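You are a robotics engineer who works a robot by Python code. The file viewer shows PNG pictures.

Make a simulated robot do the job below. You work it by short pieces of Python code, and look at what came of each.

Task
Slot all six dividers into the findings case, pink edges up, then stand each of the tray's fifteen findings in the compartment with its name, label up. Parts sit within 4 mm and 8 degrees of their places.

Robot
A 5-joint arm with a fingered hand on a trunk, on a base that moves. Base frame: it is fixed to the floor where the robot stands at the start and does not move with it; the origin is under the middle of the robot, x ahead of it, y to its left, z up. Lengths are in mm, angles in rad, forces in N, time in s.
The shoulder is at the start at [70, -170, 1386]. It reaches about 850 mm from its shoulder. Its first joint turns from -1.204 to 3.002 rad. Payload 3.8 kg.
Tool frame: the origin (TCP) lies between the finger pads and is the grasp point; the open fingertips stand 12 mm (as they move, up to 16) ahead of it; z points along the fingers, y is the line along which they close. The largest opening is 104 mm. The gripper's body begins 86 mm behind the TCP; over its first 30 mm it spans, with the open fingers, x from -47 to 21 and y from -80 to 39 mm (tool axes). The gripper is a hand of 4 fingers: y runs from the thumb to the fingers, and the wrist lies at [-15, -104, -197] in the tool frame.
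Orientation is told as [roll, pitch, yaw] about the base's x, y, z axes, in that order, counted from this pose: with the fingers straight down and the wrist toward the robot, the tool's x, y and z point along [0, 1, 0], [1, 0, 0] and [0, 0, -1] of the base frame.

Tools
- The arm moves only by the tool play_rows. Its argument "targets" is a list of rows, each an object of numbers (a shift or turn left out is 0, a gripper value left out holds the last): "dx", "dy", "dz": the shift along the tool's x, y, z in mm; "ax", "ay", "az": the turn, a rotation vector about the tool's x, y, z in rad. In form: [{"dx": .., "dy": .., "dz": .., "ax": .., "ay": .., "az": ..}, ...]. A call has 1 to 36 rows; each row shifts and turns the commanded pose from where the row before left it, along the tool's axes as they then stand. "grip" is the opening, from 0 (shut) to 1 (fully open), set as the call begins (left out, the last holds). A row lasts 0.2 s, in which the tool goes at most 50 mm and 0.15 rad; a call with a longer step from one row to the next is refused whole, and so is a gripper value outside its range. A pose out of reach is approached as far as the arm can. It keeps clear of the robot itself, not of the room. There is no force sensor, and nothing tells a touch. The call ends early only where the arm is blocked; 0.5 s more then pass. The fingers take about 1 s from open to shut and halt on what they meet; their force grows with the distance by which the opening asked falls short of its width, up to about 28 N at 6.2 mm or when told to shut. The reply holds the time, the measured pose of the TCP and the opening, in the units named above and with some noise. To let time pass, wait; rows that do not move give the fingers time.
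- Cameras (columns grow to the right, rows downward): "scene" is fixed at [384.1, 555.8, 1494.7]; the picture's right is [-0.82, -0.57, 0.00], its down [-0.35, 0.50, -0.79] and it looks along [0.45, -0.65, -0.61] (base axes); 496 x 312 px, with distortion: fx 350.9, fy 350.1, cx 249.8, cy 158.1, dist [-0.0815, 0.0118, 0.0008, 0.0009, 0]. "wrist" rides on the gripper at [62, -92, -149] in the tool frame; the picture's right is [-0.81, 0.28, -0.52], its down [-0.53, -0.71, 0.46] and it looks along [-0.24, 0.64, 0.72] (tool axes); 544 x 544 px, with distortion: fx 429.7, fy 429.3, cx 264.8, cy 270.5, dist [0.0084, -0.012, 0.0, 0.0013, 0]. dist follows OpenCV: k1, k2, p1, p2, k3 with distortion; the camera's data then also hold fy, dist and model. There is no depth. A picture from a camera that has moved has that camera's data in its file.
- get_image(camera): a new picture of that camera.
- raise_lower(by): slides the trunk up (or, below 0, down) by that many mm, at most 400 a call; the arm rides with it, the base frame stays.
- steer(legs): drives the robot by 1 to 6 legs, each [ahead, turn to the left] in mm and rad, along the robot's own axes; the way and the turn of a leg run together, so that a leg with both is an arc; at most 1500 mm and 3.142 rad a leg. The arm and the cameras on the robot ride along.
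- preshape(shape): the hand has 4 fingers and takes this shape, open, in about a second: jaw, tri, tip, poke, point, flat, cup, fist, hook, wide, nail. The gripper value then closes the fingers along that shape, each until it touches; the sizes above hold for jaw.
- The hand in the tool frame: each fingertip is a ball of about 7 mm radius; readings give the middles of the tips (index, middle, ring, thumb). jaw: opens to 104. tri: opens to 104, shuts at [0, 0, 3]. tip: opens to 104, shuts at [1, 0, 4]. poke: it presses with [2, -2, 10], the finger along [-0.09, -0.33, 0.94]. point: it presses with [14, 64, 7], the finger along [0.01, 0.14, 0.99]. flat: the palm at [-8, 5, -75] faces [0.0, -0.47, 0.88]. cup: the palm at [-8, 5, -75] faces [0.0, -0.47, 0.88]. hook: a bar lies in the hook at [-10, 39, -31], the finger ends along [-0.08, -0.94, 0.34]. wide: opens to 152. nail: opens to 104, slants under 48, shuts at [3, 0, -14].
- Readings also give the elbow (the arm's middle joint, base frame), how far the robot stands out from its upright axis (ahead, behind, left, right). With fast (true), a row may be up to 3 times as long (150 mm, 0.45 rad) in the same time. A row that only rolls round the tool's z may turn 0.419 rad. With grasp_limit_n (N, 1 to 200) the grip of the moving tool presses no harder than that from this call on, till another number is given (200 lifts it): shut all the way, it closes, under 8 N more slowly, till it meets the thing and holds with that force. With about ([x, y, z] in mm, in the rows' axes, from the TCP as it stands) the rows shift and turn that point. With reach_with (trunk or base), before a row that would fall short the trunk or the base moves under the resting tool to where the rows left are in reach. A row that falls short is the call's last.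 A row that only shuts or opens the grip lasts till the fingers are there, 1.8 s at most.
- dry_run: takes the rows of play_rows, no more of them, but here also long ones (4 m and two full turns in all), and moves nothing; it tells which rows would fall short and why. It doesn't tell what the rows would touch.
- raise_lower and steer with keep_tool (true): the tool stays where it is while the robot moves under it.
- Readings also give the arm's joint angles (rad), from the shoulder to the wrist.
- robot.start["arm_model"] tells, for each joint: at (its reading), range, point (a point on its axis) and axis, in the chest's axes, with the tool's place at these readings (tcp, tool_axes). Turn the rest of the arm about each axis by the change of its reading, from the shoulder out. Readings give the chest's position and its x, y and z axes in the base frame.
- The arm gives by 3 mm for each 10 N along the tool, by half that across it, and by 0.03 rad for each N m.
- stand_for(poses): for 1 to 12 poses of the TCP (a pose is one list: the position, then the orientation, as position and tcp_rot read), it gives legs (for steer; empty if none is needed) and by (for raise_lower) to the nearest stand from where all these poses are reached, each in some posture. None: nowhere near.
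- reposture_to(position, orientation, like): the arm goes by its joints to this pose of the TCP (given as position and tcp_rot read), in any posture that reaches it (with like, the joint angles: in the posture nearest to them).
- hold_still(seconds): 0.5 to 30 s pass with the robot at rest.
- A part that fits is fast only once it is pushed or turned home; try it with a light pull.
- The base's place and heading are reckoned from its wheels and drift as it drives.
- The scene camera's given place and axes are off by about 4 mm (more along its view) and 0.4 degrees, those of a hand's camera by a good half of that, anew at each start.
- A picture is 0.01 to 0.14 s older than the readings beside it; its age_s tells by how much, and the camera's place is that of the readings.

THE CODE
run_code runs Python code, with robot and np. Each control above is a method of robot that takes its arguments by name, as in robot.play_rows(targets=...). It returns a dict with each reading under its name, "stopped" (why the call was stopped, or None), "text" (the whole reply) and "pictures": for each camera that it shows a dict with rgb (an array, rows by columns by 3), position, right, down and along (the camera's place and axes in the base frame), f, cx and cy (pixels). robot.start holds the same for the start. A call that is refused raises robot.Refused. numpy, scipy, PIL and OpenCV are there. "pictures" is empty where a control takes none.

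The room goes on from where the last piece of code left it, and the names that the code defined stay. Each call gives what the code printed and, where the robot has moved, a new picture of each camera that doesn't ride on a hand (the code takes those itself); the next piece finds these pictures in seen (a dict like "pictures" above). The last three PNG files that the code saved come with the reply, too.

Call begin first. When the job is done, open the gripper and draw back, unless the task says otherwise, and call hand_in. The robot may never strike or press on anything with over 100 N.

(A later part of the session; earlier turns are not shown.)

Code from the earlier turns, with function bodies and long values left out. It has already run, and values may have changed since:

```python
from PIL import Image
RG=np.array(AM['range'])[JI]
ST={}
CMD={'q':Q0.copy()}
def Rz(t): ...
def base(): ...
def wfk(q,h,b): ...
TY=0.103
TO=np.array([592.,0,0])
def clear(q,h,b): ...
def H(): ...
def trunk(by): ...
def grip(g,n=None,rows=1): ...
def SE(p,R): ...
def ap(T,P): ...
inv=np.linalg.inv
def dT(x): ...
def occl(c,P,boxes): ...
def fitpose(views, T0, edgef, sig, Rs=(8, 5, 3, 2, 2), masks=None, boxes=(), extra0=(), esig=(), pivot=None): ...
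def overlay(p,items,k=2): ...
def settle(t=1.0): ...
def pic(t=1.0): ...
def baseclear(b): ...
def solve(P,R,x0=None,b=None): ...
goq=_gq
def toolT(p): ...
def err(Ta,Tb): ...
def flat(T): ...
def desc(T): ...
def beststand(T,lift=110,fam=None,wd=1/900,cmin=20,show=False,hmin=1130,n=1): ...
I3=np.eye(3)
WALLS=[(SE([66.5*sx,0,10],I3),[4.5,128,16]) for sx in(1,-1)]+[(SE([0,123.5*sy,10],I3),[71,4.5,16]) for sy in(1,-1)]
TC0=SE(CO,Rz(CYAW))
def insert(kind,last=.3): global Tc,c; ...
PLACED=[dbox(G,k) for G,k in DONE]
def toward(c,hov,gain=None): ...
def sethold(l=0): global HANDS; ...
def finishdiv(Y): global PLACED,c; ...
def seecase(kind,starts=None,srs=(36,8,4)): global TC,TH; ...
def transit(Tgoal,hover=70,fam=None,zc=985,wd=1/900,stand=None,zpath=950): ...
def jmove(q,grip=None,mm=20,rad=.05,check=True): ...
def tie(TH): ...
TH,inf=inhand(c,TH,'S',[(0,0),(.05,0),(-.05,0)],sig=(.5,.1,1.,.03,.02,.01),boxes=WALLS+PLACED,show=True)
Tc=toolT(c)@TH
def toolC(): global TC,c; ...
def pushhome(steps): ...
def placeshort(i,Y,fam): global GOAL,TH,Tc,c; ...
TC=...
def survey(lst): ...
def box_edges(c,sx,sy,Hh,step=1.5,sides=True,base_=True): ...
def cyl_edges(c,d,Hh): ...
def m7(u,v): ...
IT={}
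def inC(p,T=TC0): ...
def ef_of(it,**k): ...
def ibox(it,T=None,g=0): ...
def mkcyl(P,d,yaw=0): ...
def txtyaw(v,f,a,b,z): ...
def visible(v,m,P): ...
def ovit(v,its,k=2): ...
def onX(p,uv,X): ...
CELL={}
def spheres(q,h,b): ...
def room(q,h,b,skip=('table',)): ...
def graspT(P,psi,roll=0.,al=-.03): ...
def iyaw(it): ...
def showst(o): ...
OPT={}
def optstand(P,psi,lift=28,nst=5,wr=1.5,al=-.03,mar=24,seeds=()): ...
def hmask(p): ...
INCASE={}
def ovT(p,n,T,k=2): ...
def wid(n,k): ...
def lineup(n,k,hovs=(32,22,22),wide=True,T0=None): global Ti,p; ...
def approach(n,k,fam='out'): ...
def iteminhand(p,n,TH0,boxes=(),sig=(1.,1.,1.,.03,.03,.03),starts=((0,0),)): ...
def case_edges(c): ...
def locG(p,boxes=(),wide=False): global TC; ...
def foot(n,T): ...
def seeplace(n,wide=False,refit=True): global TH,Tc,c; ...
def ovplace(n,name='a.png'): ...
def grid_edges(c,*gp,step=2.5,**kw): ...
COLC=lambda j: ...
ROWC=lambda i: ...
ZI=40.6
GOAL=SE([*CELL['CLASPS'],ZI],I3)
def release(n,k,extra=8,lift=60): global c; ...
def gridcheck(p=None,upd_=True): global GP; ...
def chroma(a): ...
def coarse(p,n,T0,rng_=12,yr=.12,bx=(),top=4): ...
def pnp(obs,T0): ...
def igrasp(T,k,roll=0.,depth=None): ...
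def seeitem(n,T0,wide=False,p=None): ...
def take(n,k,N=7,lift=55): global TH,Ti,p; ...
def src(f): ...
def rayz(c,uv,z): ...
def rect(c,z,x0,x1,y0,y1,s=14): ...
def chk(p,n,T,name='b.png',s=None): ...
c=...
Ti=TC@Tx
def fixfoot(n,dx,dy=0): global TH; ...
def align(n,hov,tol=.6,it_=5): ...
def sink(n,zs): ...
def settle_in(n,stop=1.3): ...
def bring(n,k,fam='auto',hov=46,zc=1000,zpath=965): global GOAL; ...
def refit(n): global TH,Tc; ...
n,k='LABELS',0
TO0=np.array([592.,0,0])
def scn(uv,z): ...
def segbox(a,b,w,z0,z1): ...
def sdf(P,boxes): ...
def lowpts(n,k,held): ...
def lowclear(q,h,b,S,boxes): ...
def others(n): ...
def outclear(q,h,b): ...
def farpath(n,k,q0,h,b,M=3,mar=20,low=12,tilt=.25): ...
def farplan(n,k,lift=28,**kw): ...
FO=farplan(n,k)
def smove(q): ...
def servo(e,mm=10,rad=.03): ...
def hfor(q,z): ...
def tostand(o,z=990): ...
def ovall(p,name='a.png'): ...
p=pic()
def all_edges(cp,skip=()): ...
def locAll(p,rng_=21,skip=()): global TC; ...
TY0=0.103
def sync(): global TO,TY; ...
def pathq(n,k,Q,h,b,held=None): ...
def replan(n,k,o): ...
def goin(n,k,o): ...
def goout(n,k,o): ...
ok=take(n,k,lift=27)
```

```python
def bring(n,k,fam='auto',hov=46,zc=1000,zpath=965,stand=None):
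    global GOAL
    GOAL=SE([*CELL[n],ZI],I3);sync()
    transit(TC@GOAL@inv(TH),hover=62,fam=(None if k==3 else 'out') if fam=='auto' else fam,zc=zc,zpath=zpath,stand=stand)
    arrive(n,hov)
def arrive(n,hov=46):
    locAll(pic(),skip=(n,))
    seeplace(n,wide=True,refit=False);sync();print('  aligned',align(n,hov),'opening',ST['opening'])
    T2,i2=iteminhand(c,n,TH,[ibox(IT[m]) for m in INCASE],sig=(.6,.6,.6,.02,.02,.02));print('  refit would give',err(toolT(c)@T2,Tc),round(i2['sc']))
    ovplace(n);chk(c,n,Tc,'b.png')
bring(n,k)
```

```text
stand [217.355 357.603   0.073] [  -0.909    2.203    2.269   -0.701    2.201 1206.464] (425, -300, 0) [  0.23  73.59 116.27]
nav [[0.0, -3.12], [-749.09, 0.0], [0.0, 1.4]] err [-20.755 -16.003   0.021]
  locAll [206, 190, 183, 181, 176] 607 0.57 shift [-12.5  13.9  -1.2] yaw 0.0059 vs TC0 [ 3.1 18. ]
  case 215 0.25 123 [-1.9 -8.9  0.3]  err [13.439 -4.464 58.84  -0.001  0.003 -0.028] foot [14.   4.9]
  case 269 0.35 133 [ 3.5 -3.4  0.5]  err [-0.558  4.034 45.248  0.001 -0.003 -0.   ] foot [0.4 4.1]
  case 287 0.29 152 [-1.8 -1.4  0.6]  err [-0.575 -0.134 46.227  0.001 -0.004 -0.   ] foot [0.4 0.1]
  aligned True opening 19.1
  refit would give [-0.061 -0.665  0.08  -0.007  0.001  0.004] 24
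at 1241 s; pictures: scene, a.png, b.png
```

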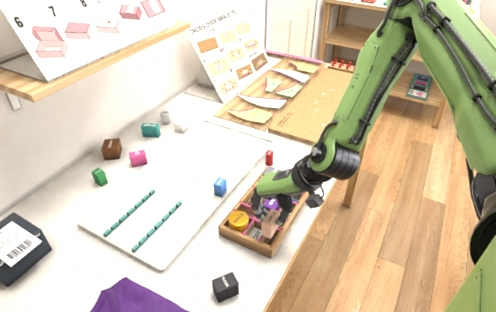

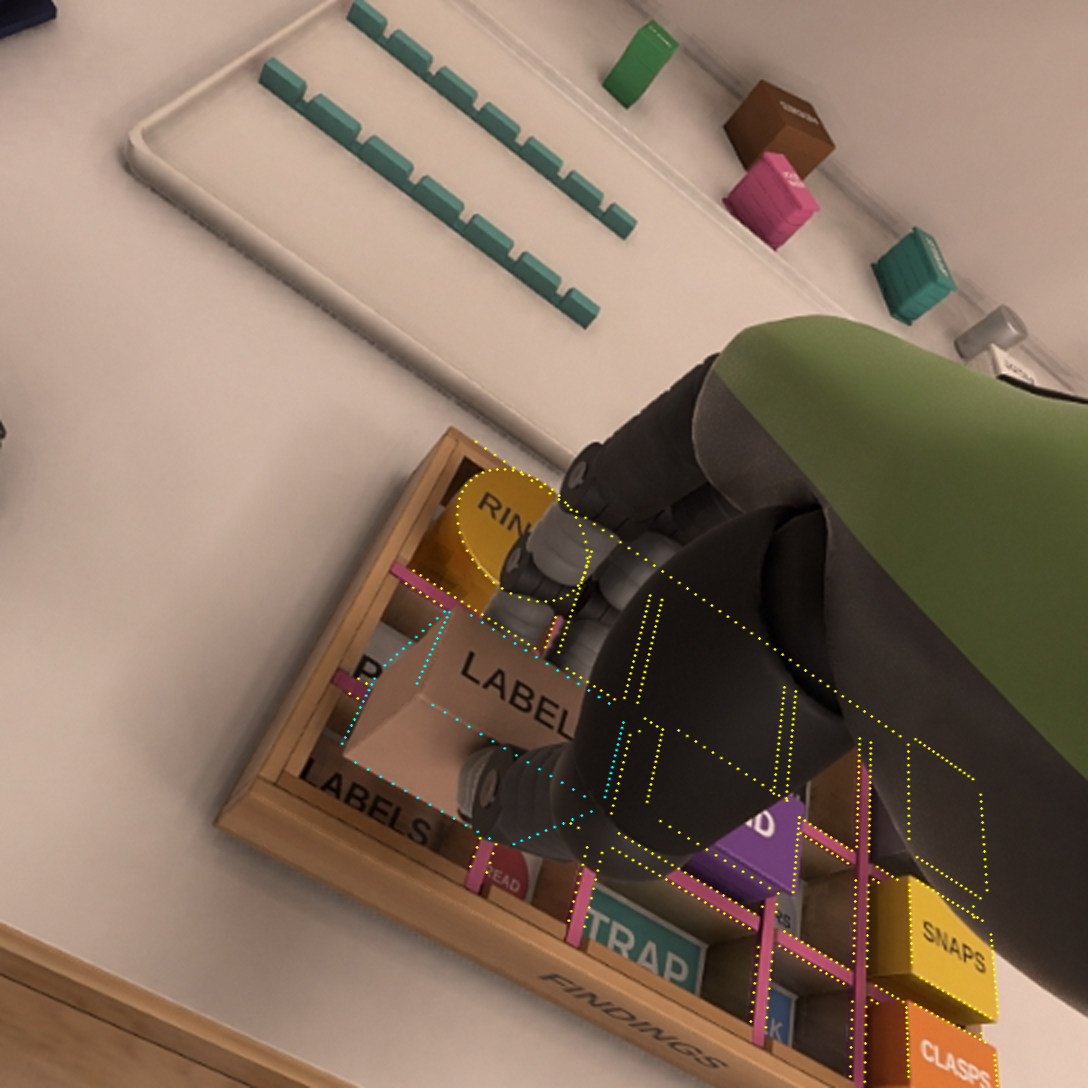

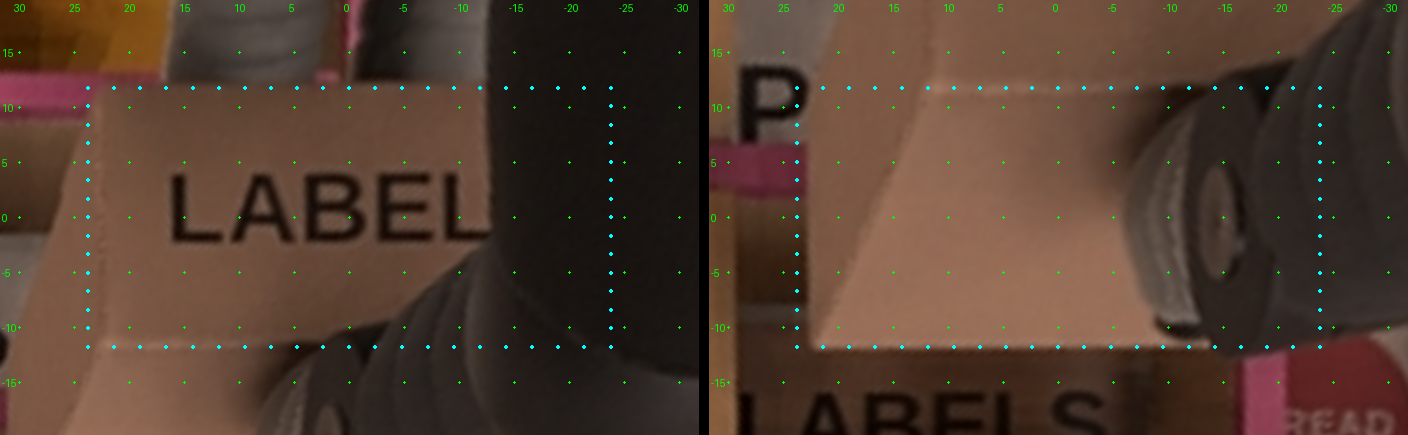

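```python
for i in range(3):seeplace(n,refit=False);print(desc(TC))
refit(n);print(err(Tc,GOAL))
gridcheck(pic(0),upd_=False)
ovplace(n);Image.open('a.png').crop((200,400,1000,1088)).resize((1200,1032),Image.LANCZOS).save('a.png');chk(c,n,Tc,'b.png')
```

```text
case 294 0.29 153 [-0.  -0.   0.5]  err [-0.494 -0.06  46.244  0.001 -0.004 -0.001] foot [0.4 0. ]
[703.514  -0.03  828.73    0.      0.      0.092]
  case 293 0.28 154 [ 0.  -0.   0.5]  err [-0.56  -0.062 46.266  0.001 -0.004 -0.   ] foot [0.4 0. ]
[703.539  -0.049 828.709   0.      0.      0.092]
  case 293 0.29 154 [-0.   0.1  0.6]  err [-0.517 -0.127 46.204  0.001 -0.004 -0.001] foot [0.4 0.1]
[703.502   0.016 828.773   0.      0.      0.092]
[-0.314 -1.111 46.553  0.002 -0.001 -0.009]
few patches
at 1244 s; pictures: scene, a.png, b.png
```

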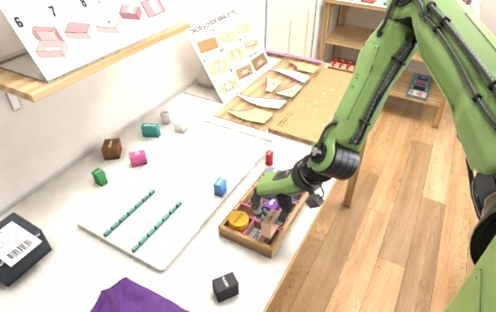

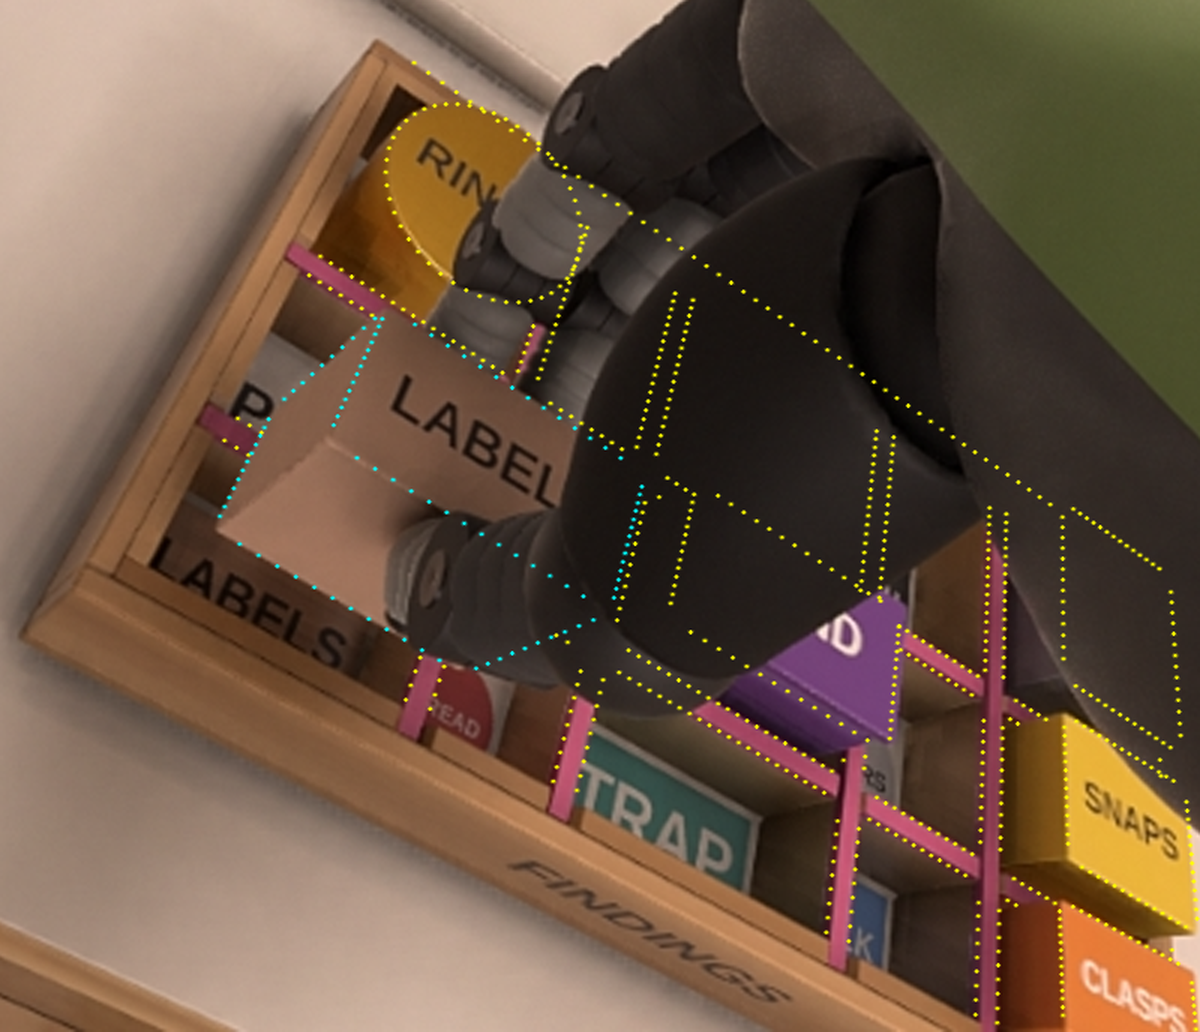

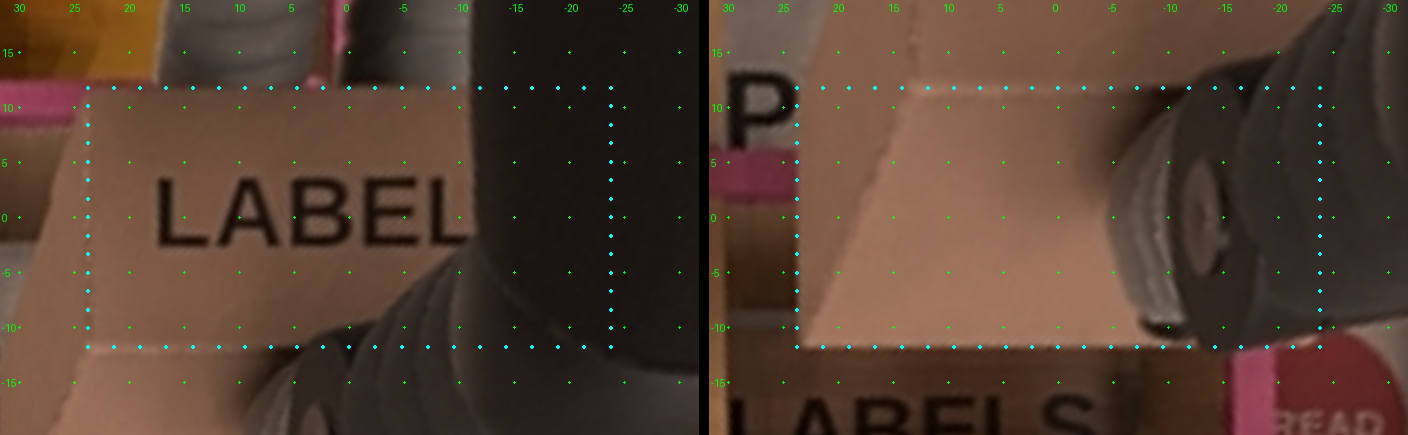

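```python
align(n,44)
ok=settle_in(n,2.0);print(ok)
if ok: release(n,k)
```

```text
case 287 0.29 150 [-0.9  0.1  0.7]  err [-0.208 -0.29  44.627 -0.003  0.01  -0.002] foot [0.7 0.4]
  case 280 0.29 150 [0.8 0.1 0.9]  err [ 0.284  0.242 43.985  0.006 -0.006 -0.001] foot [0.5 0.5]
  case 277 0.29 147 [0. 0. 1.]  err [ 0.216  0.196 43.952  0.006 -0.006 -0.001] foot [0.5 0.4]
  case 240 0.35 112 [-1.1  0.9  0.4]  err [ 0.065  0.483 30.096  0.007 -0.004 -0.002] foot [0.3 0.8]
  case 202 0.29 103 [-0.2 -1.4  0.9]  err [ 0.187  0.351 23.297  0.005 -0.002 -0.004] foot [0.4 0.6]
  case 186 0.27 97 [1.1 1.5 1.1]  err [ 1.028 -0.498 18.662  0.007 -0.006 -0.003] foot [1.3 0.2]
  case 159 0.29 76 [-0.4 -0.9  0.4]  err [ 0.947 -0.688  9.711  0.005 -0.003 -0.005] foot [1.2 0.5]
  case 143 0.33 62 [-0.6  0.8  0.8]  err [ 0.523 -0.889  2.846  0.007 -0.001 -0.004] foot [0.7 0.7]
True
  placed LABELS case 390 0.24 item 51 0.24 [-0.142 -0.953  0.932 -0.004 -0.009 -0.   ]
at 1263 s; pictures: scene, a.png, b.png
```

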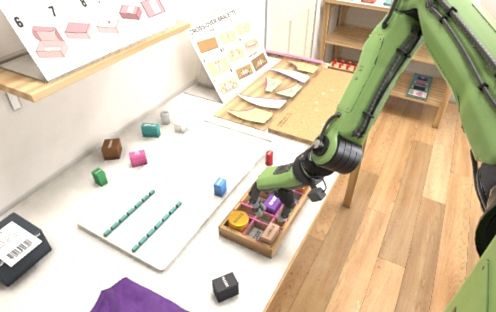

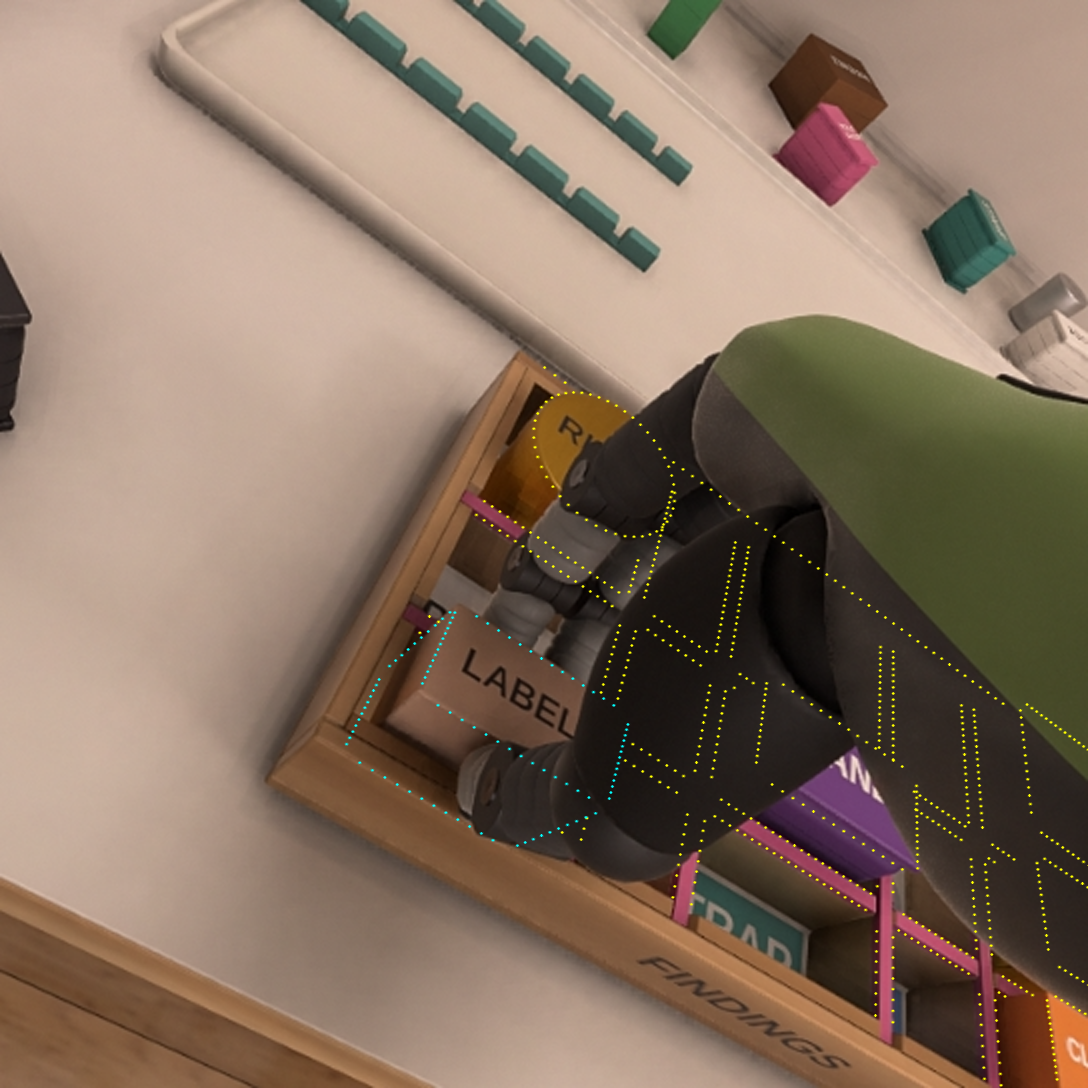

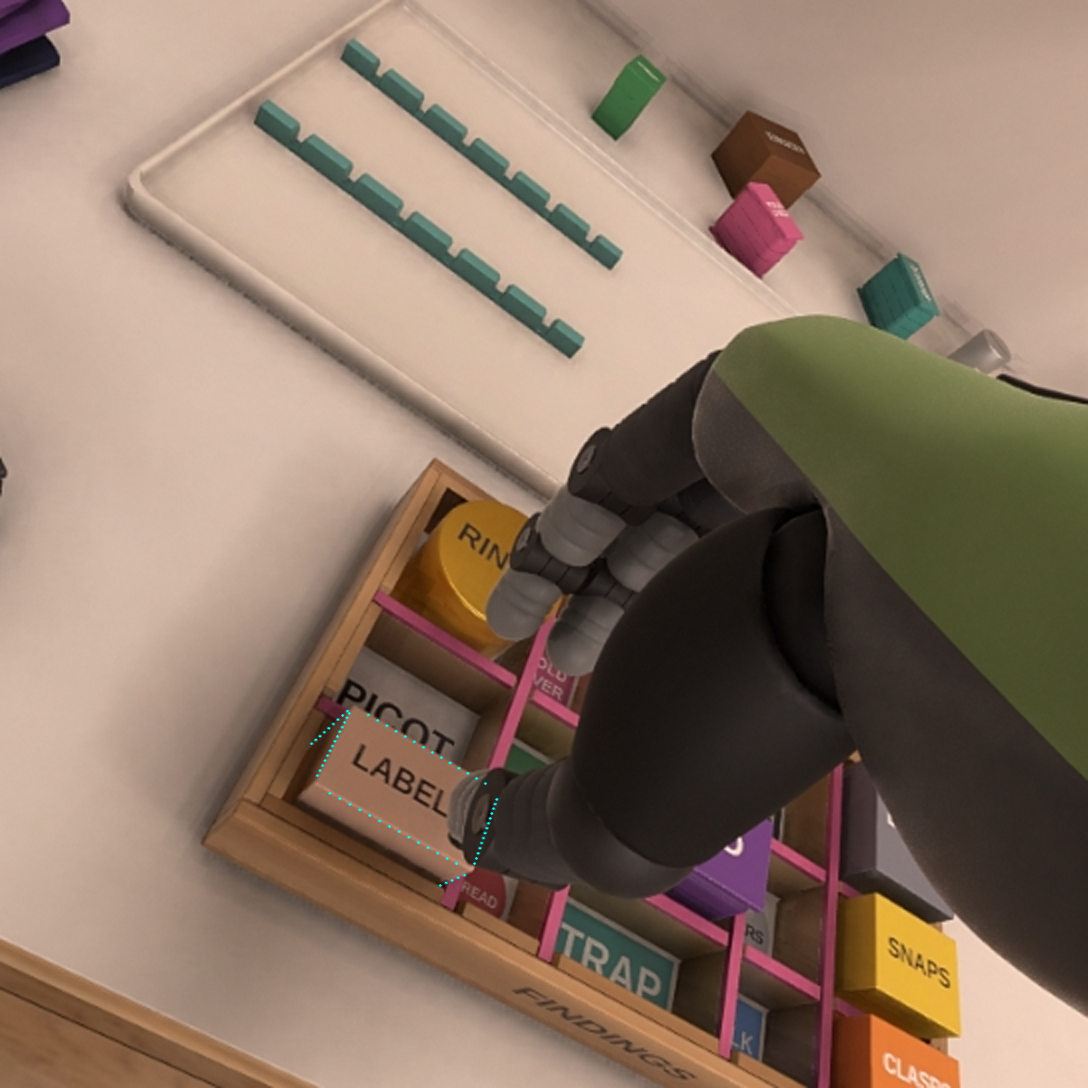

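```python
CVS=[(c,set(INCASE),hmask(pic(0)))]
def release(n,k,extra=8,lift=60):
    global c
    grip((wid(n,k)+extra)/102,rows=3);settle(.5);trunk(6);trunk(lift-6);p=pic()
    it=IT[n];it['T']=GOAL.copy();c,inf=locG(p,[ibox(it,g=2.5)])
    bx=WALLS+PLACED+[ibox(IT[m]) for m in INCASE];m_=hmask(p)
    Tf,i1=fitpose([c],GOAL,ef_of(it),[1.5,1.5,1.,.01,.01,1e-4 if it['cyl'] else .04],masks=[m_],boxes=bx,Rs=(5,3,2,2))
    T,i2=fitpose([c],flat(SE([*Tf[:2,3],ZI],Tf[:3,:3])),ef_of(it),[1.5,1.5,.1,.002,.002,1e-4 if it['cyl'] else .04],masks=[m_],boxes=bx,Rs=(3,2,2))
    it['T']=T;INCASE[n]=1;CVS.append((c,set(INCASE),m_));sync()
    print('  placed',n,'case',inf['n'],round(inf['med'],2),'item',i2['n'],round(i2['med'],2),'free',err(Tf,GOAL),'seated',err(T,GOAL))
    P=ap(T,ef_of(it)(ap(inv(T),c['position']))[0]);Image.fromarray(overlay(c,[(P[~occl(c['position'],P,bx)],(0,255,255))])).save('b.png')
n,k='PICOT',3
FO=farplan(n,k)
for kk in(1,3):
    try:beststand(igrasp(TC@SE([*CELL[n],ZI],I3),kk),show=True,lift=107,fam=None)
    except Exception as e:print(kk,e)
```

```text
cost 0.0 roll 0.00 bc 96 cl 24 mg 0.22 sv 35 h 1110 b [ 417.98 -222.94    1.2 ] q [-0.94  1.77  0.56  1.44  1.2 ]
path cost 0.7 shelf 20 low 12 tilt 0.24 out 55 tcp [[440.0, -203.0, 60.0], [359.0, -152.0, 62.0], [289.0, -56.0, 49.0], [178.0, 55.0, 69.0]]
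[[-0.94  1.77  0.56  1.44  1.2 ]
 [-0.91  1.81  0.76  1.65  0.86]
 [-0.96  2.04  1.09  1.5   0.69]
 [-0.86  2.43  1.52  1.19  0.56]]
stand [232.318 350.297   0.095] [  -0.795    2.289    1.744    0.807    1.003 1139.28 ] (425, -300, 90) [  0.26  74.52 110.83]
stand [380.197 405.578   0.356] [  -0.686    0.708    2.248   -1.87     2.208 1341.747] (175, -400, -105) [ 0.21 56.17 61.4 ]
at 1263 s; pictures: none, as the robot has not moved
```

```python
def farplan(n,k,lift=28,low=18,M=3,**kw):
    sync();T=igrasp(TC@IT[n]['T'],k);sd=[]
    if (n,k) in OPT:
        o=dict(OPT[n,k]);dy=TY-TY0;o['b']=np.r_[(Rz(dy)@(np.r_[o['b'][:2],0]-TC0[:3,3])+TC[:3,3])[:2],o['b'][2]+dy];sd=[o]
    o=optstand(T[:3,3],np.arctan2(T[1,1],T[0,1]),lift=lift,seeds=sd,wr=30,**kw);print(showst(o))
    x,e=solve(T[:3,3],T[:3,:3],np.r_[o['q'],o['h']],o['b']);assert e<.1
    o['q'],o['h'],o['lift']=x[:5],x[5],lift
    o['Q']=farpath(n,k,o['q'],o['h']+lift,o['b'],low=low,M=M);return o
FO=farplan(n,k,nst=0,lift=30)
print([round(clear(q,FO['h']+30,FO['b'])['table']) for q in FO['Q']])
```

```text
cost 0.0 roll -0.00 bc 66 cl 24 mg 0.21 sv 43 h 1173 b [ 431.44 -342.56    1.52] q [-0.94  1.53  0.45  1.36  1.22]
path cost 1.2 shelf 18 low 17 tilt 0.24 out 55 tcp [[440.0, -203.0, 62.0], [443.0, -165.0, 63.0], [432.0, -125.0, 66.0], [212.0, 89.0, 75.0]]
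[[-0.94  1.53  0.45  1.36  1.22]
 [-0.85  1.52  0.51  1.28  1.21]
 [-0.73  1.5   0.58  1.24  1.22]
 [-0.7   1.8   1.49  0.52  1.6 ]]
[69, 66, 65, 75]
at 1263 s; pictures: none, as the robot has not moved
```

```python
tostand(FO);grip((wid(n,k)+13)/102,rows=2)
p=pic();locAll(p);locAll(p,6);ovall(p)
```

```text
nav [[0.0, -1.23], [577.68, 0.0], [0.0, 2.66], [-160.0, 0.0]] err [-1.94   0.257 -0.012]
base err [-0.84   1.757 -0.012] q [-0.005 -0.005 -0.     0.002 -0.005] h 1.4677196504314907
  locAll [58, 56, 53, 53, 37] 130 0.33 shift [ 6.  -3.9  0.4] yaw -0.0069 vs TC0 [10.2  0.6]
  locAll [56, 55, 53, 47, 42] 126 0.37 shift [-1.5  0.4  0.1] yaw -0.0036 vs TC0 [8.7 1. ]
at 1286 s; pictures: scene, a.png
```

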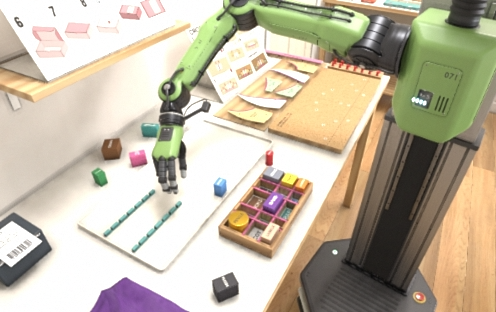

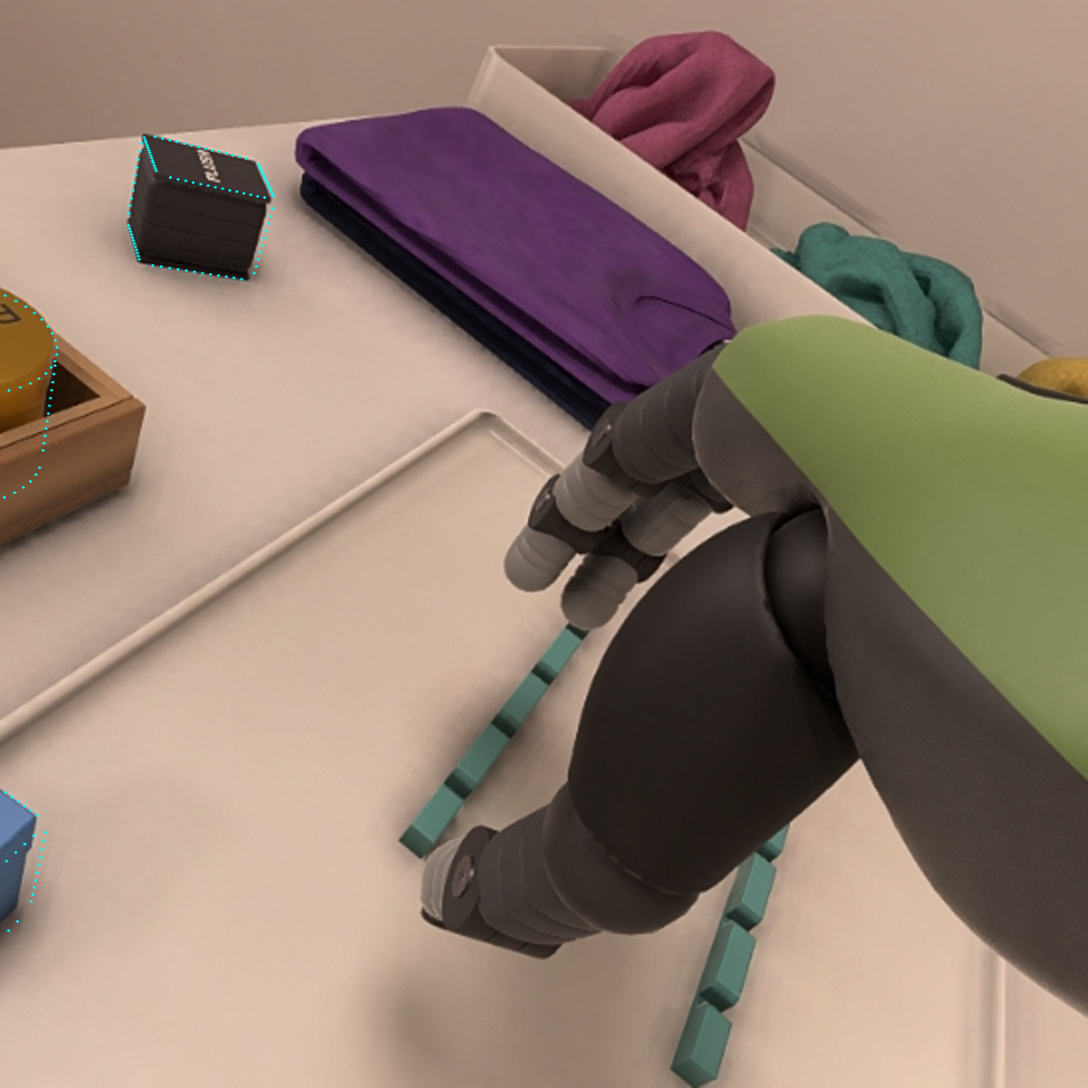

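```python
goin(n,k,FO);chk(p,n,Ti,'b.png')
```

```text
replan e 0.00 [  -0.94    1.53    0.44    1.37    1.22 1169.2 ] mg 0.21 cl 25 bc 68
path [21. 14.]
  see PICOT 0.85 75 0.3 37 shift [-5.1 -1.4 -0.3] yaw -0.014
  see PICOT 0.85 67 0.21 38 shift [ 1.4  1.  -0. ] yaw -0.0
  see PICOT 0.81 69 0.23 37 shift [-0.5 -1.3 -0.3] yaw -0.002
  left [  0.158  -0.105 -20.854  -0.001   0.001  -0.003]
at 1302 s; pictures: scene, a.png, b.png
```

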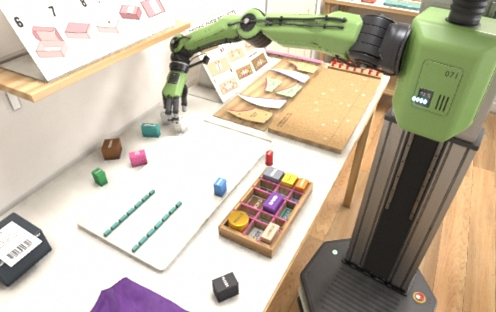

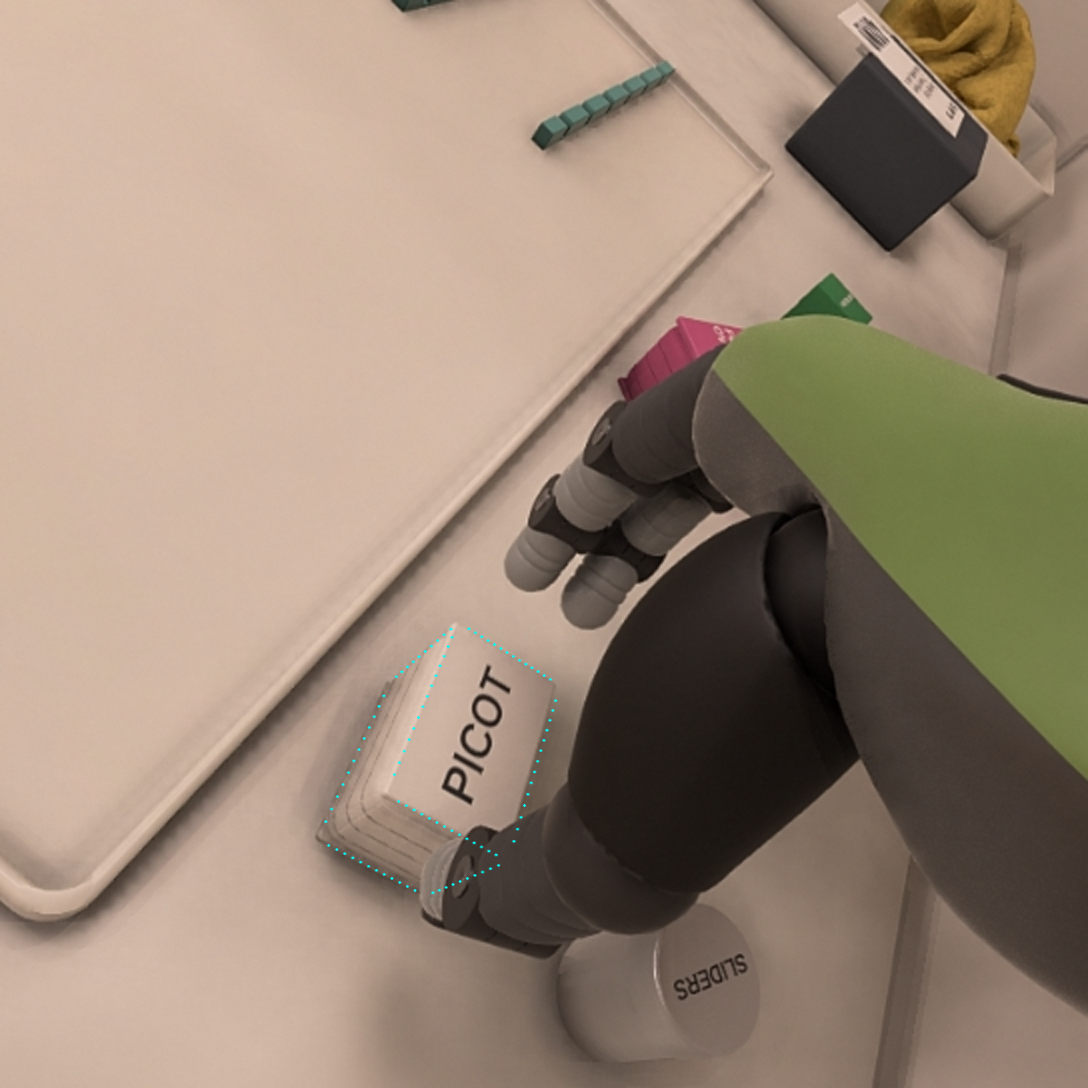

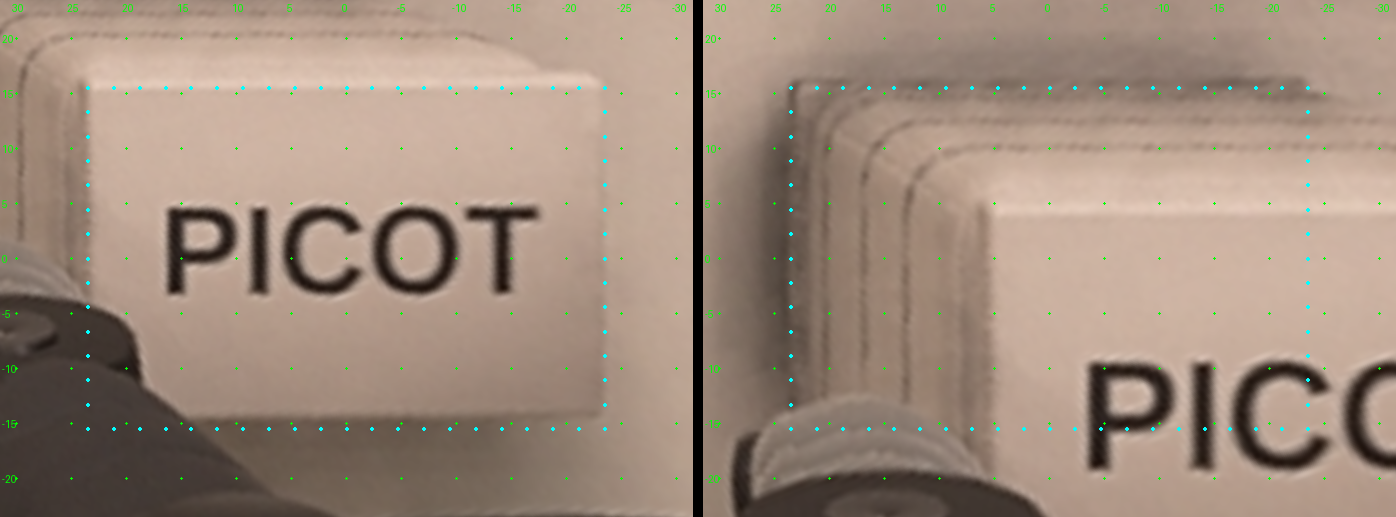

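```python
ok=take(n,k,lift=29);print(ok)
chk(p,n,toolT(p)@TH,'a.png')
if ok:
    goout(n,k,FO);p=pic();chk(p,n,toolT(p)@TH,'c.png')
```

```text
see PICOT 0.89 53 0.28 31 shift [-0.1  0.8 -0.2] yaw 0.001
  tips [[8.7, -36.5, -4.5], [-9.0, -37.1, -4.3], [-0.1, 37.9, -5.3]]
  held 42.6 49 0.09 38 tilt [0.009 0.024] tips [[8.5, -28.9, -4.9], [-8.3, -28.8, -5.5], [0.0, 29.5, -6.7]]
True
out path [12. 16.]
at 1316 s; pictures: scene, b.png, a.png, c.png
```

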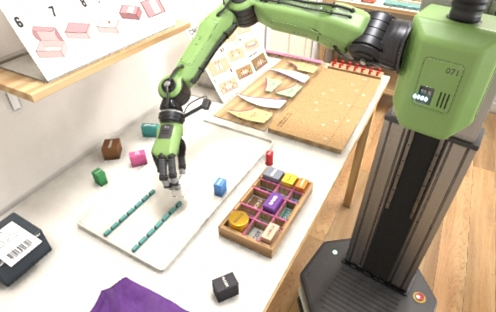

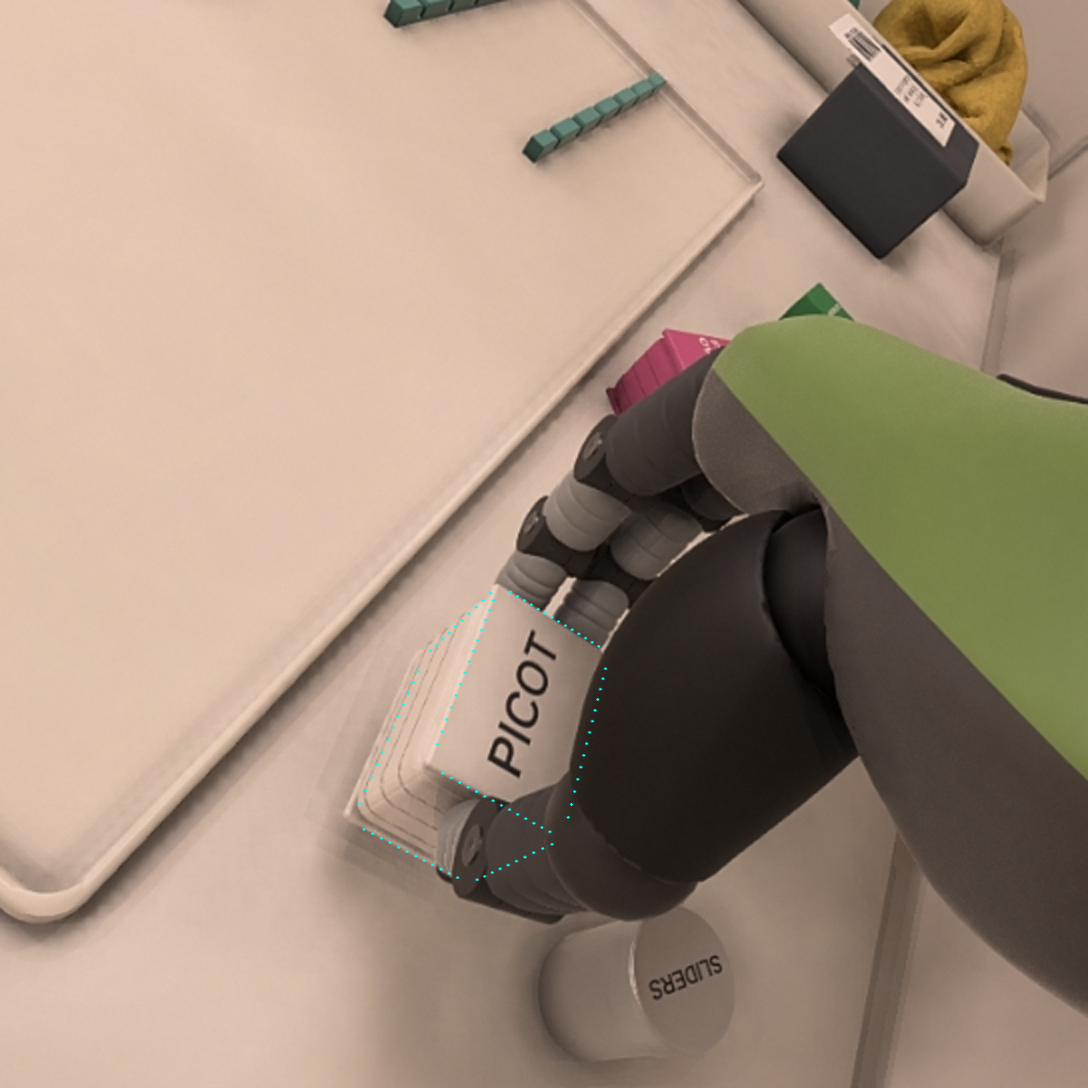

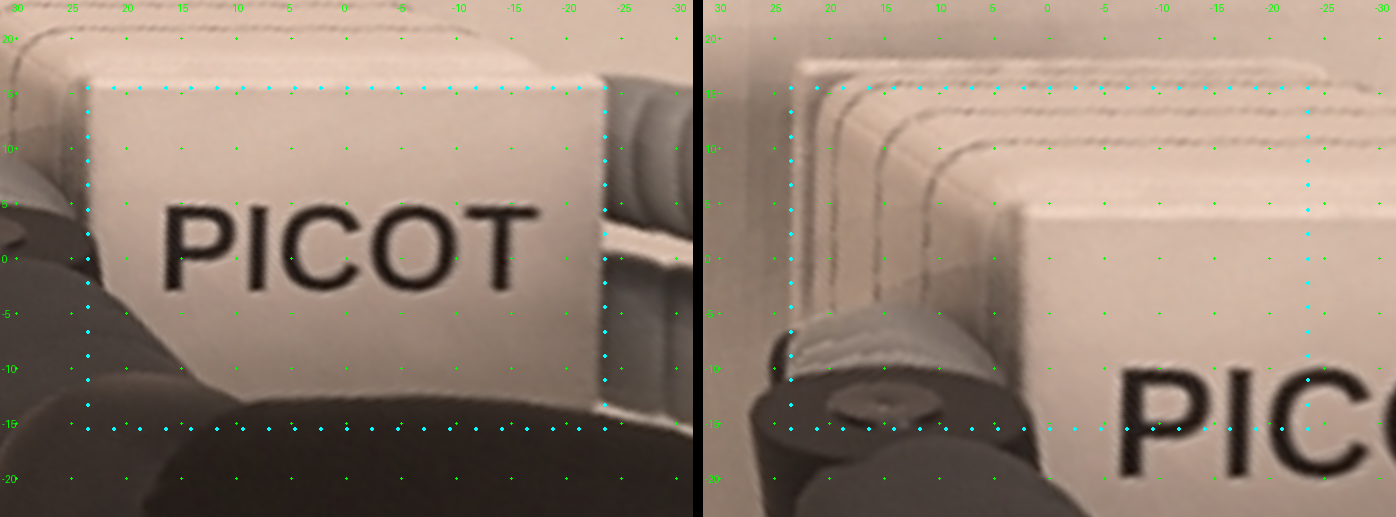

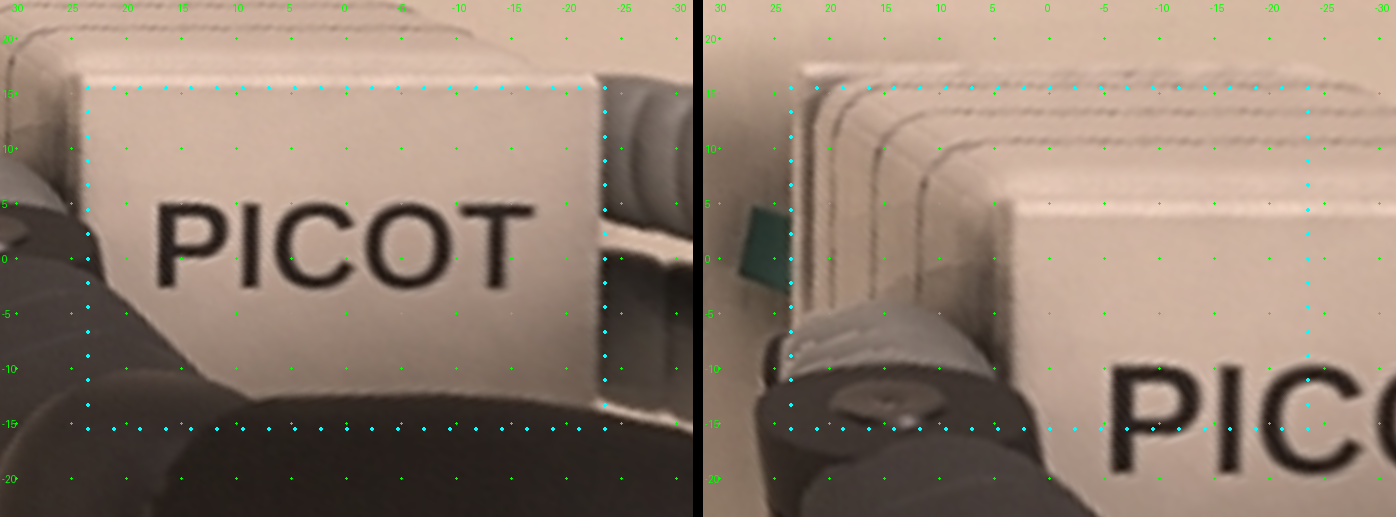

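```python
def fixTH(n,top=(0,0),ft=(0,0),yaw=0):
    global TH,Tc
    Hh=IT[n]['H'];TH=TH@dT([top[0],top[1],0,(ft[1]-top[1])/Hh,-(ft[0]-top[0])/Hh,yaw]);Tc=toolT(c)@TH
fixTH(n,(1.,.6),(2.2,-.2))
bring(n,k)
```

```text
stand [386.897 403.317   0.348] [  -0.684    0.699    2.231   -1.852    2.201 1344.975] (175, -400, -105) [ 0.21 56.17 64.28]
nav [[-260.0, 0.0], [0.0, 0.17], [982.32, 0.0], [0.0, -1.33], [80.0, 0.0]] err [-5.797 -3.117 -0.011]
  locAll [437, 435, 434, 434, 205] 745 0.23 shift [-4.6  2.8  0.1] yaw 0.0041 vs TC0 [4.  3.9]
  case 559 0.16 357 [0.  0.1 0.2]  err [ 4.311 -1.685 59.494  0.005  0.004 -0.006] foot [4.3 1.6]
  case 571 0.2 335 [-1.3 -0.2 -0. ]  err [ 0.814  0.22  45.607 -0.001 -0.     0.003] foot [0.9 0.2]
  case 563 0.18 339 [ 0.1 -0.9 -0.3]  err [-0.439  0.024 46.404 -0.001  0.     0.003] foot [0.5 0.1]
  aligned True opening 42.9
  refit would give [-0.036  0.136 -0.322 -0.021 -0.019 -0.007] 26
at 1348 s; pictures: scene, a.png, b.png
```

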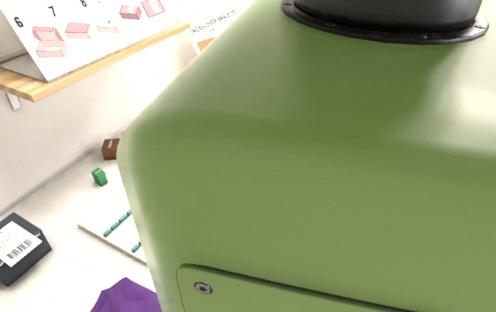

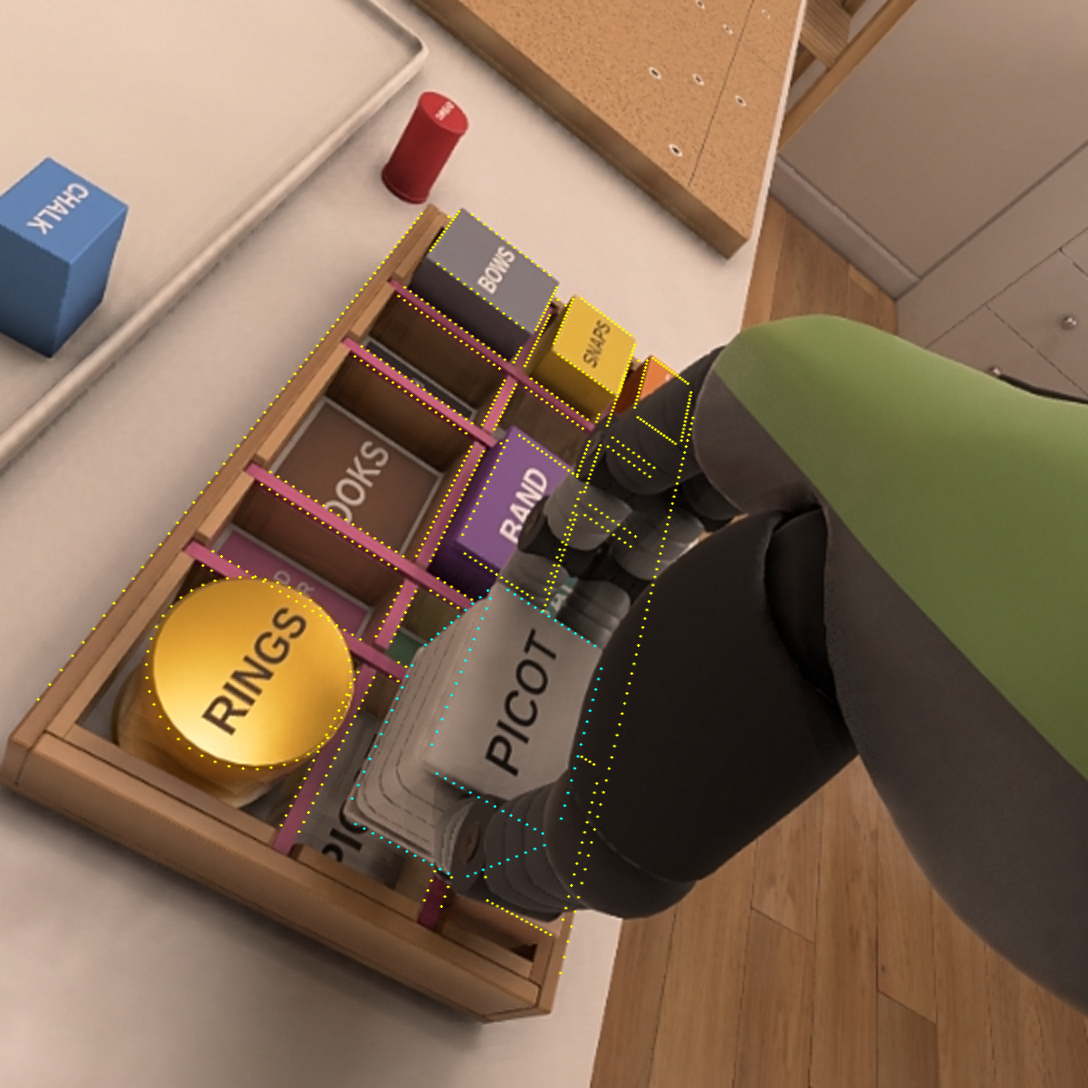

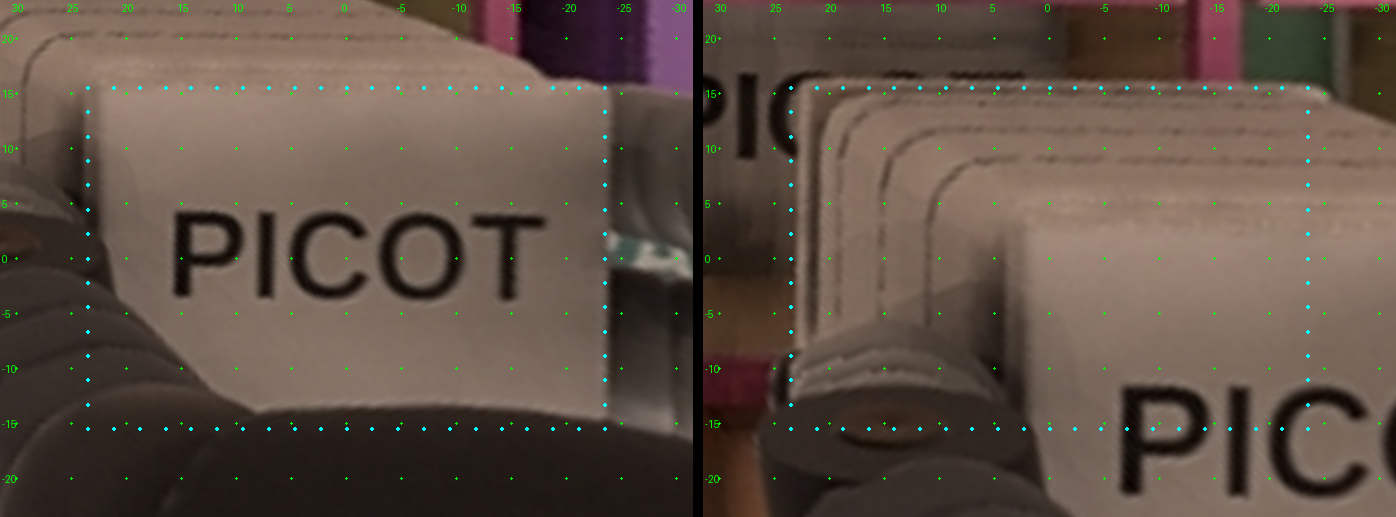

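```python
fixTH(n,(0.1,-.4),(.7,-.6));align(n,44)
ok=settle_in(n,2.0);print(ok)
if ok: release(n,k)
```

```text
case 564 0.16 339 [-0.   0.3 -0.1]  err [ 0.418 -0.525 43.533 -0.003  0.    -0.005] foot [0.5 0.7]
  case 558 0.18 335 [1.3 0.1 0.1]  err [-0.108 -0.445 44.72   0.003  0.001  0.003] foot [0.2 0.4]
  case 563 0.16 343 [ 0.1 -0.   0.1]  err [-0.094 -0.422 44.713  0.004  0.001  0.003] foot [0.2 0.3]
  case 558 0.14 337 [-0.5 -0.3 -0.1]  err [-0.307 -0.683 30.896  0.004  0.003  0.002] foot [0.5 0.5]
  case 555 0.16 320 [-0.6 -1.2  0.2]  err [-0.029 -0.249 22.212  0.002  0.002  0.002] foot [0.2 0.2]
  case 551 0.17 327 [-0.2  2.1 -1.2]  err [-0.035 -0.699 19.304  0.006  0.002  0.002] foot [0.2 0.5]
  case 559 0.18 318 [-0.4 -0.6 -1.1]  err [-0.488 -0.844  9.995  0.002  0.001  0.002] foot [0.6 0.8]
  case 548 0.21 309 [-0.   0.2 -0.9]  err [-0.247 -0.689  2.314  0.004  0.002  0.002] foot [0.4 0.5]
True
  placed PICOT case 634 0.2 item 59 0.12 free [-1.244 -1.284 -0.362  0.001  0.001  0.   ] seated [-1.147 -1.103 -0.018  0.    -0.     0.   ]
at 1367 s; pictures: scene, a.png, b.png
```

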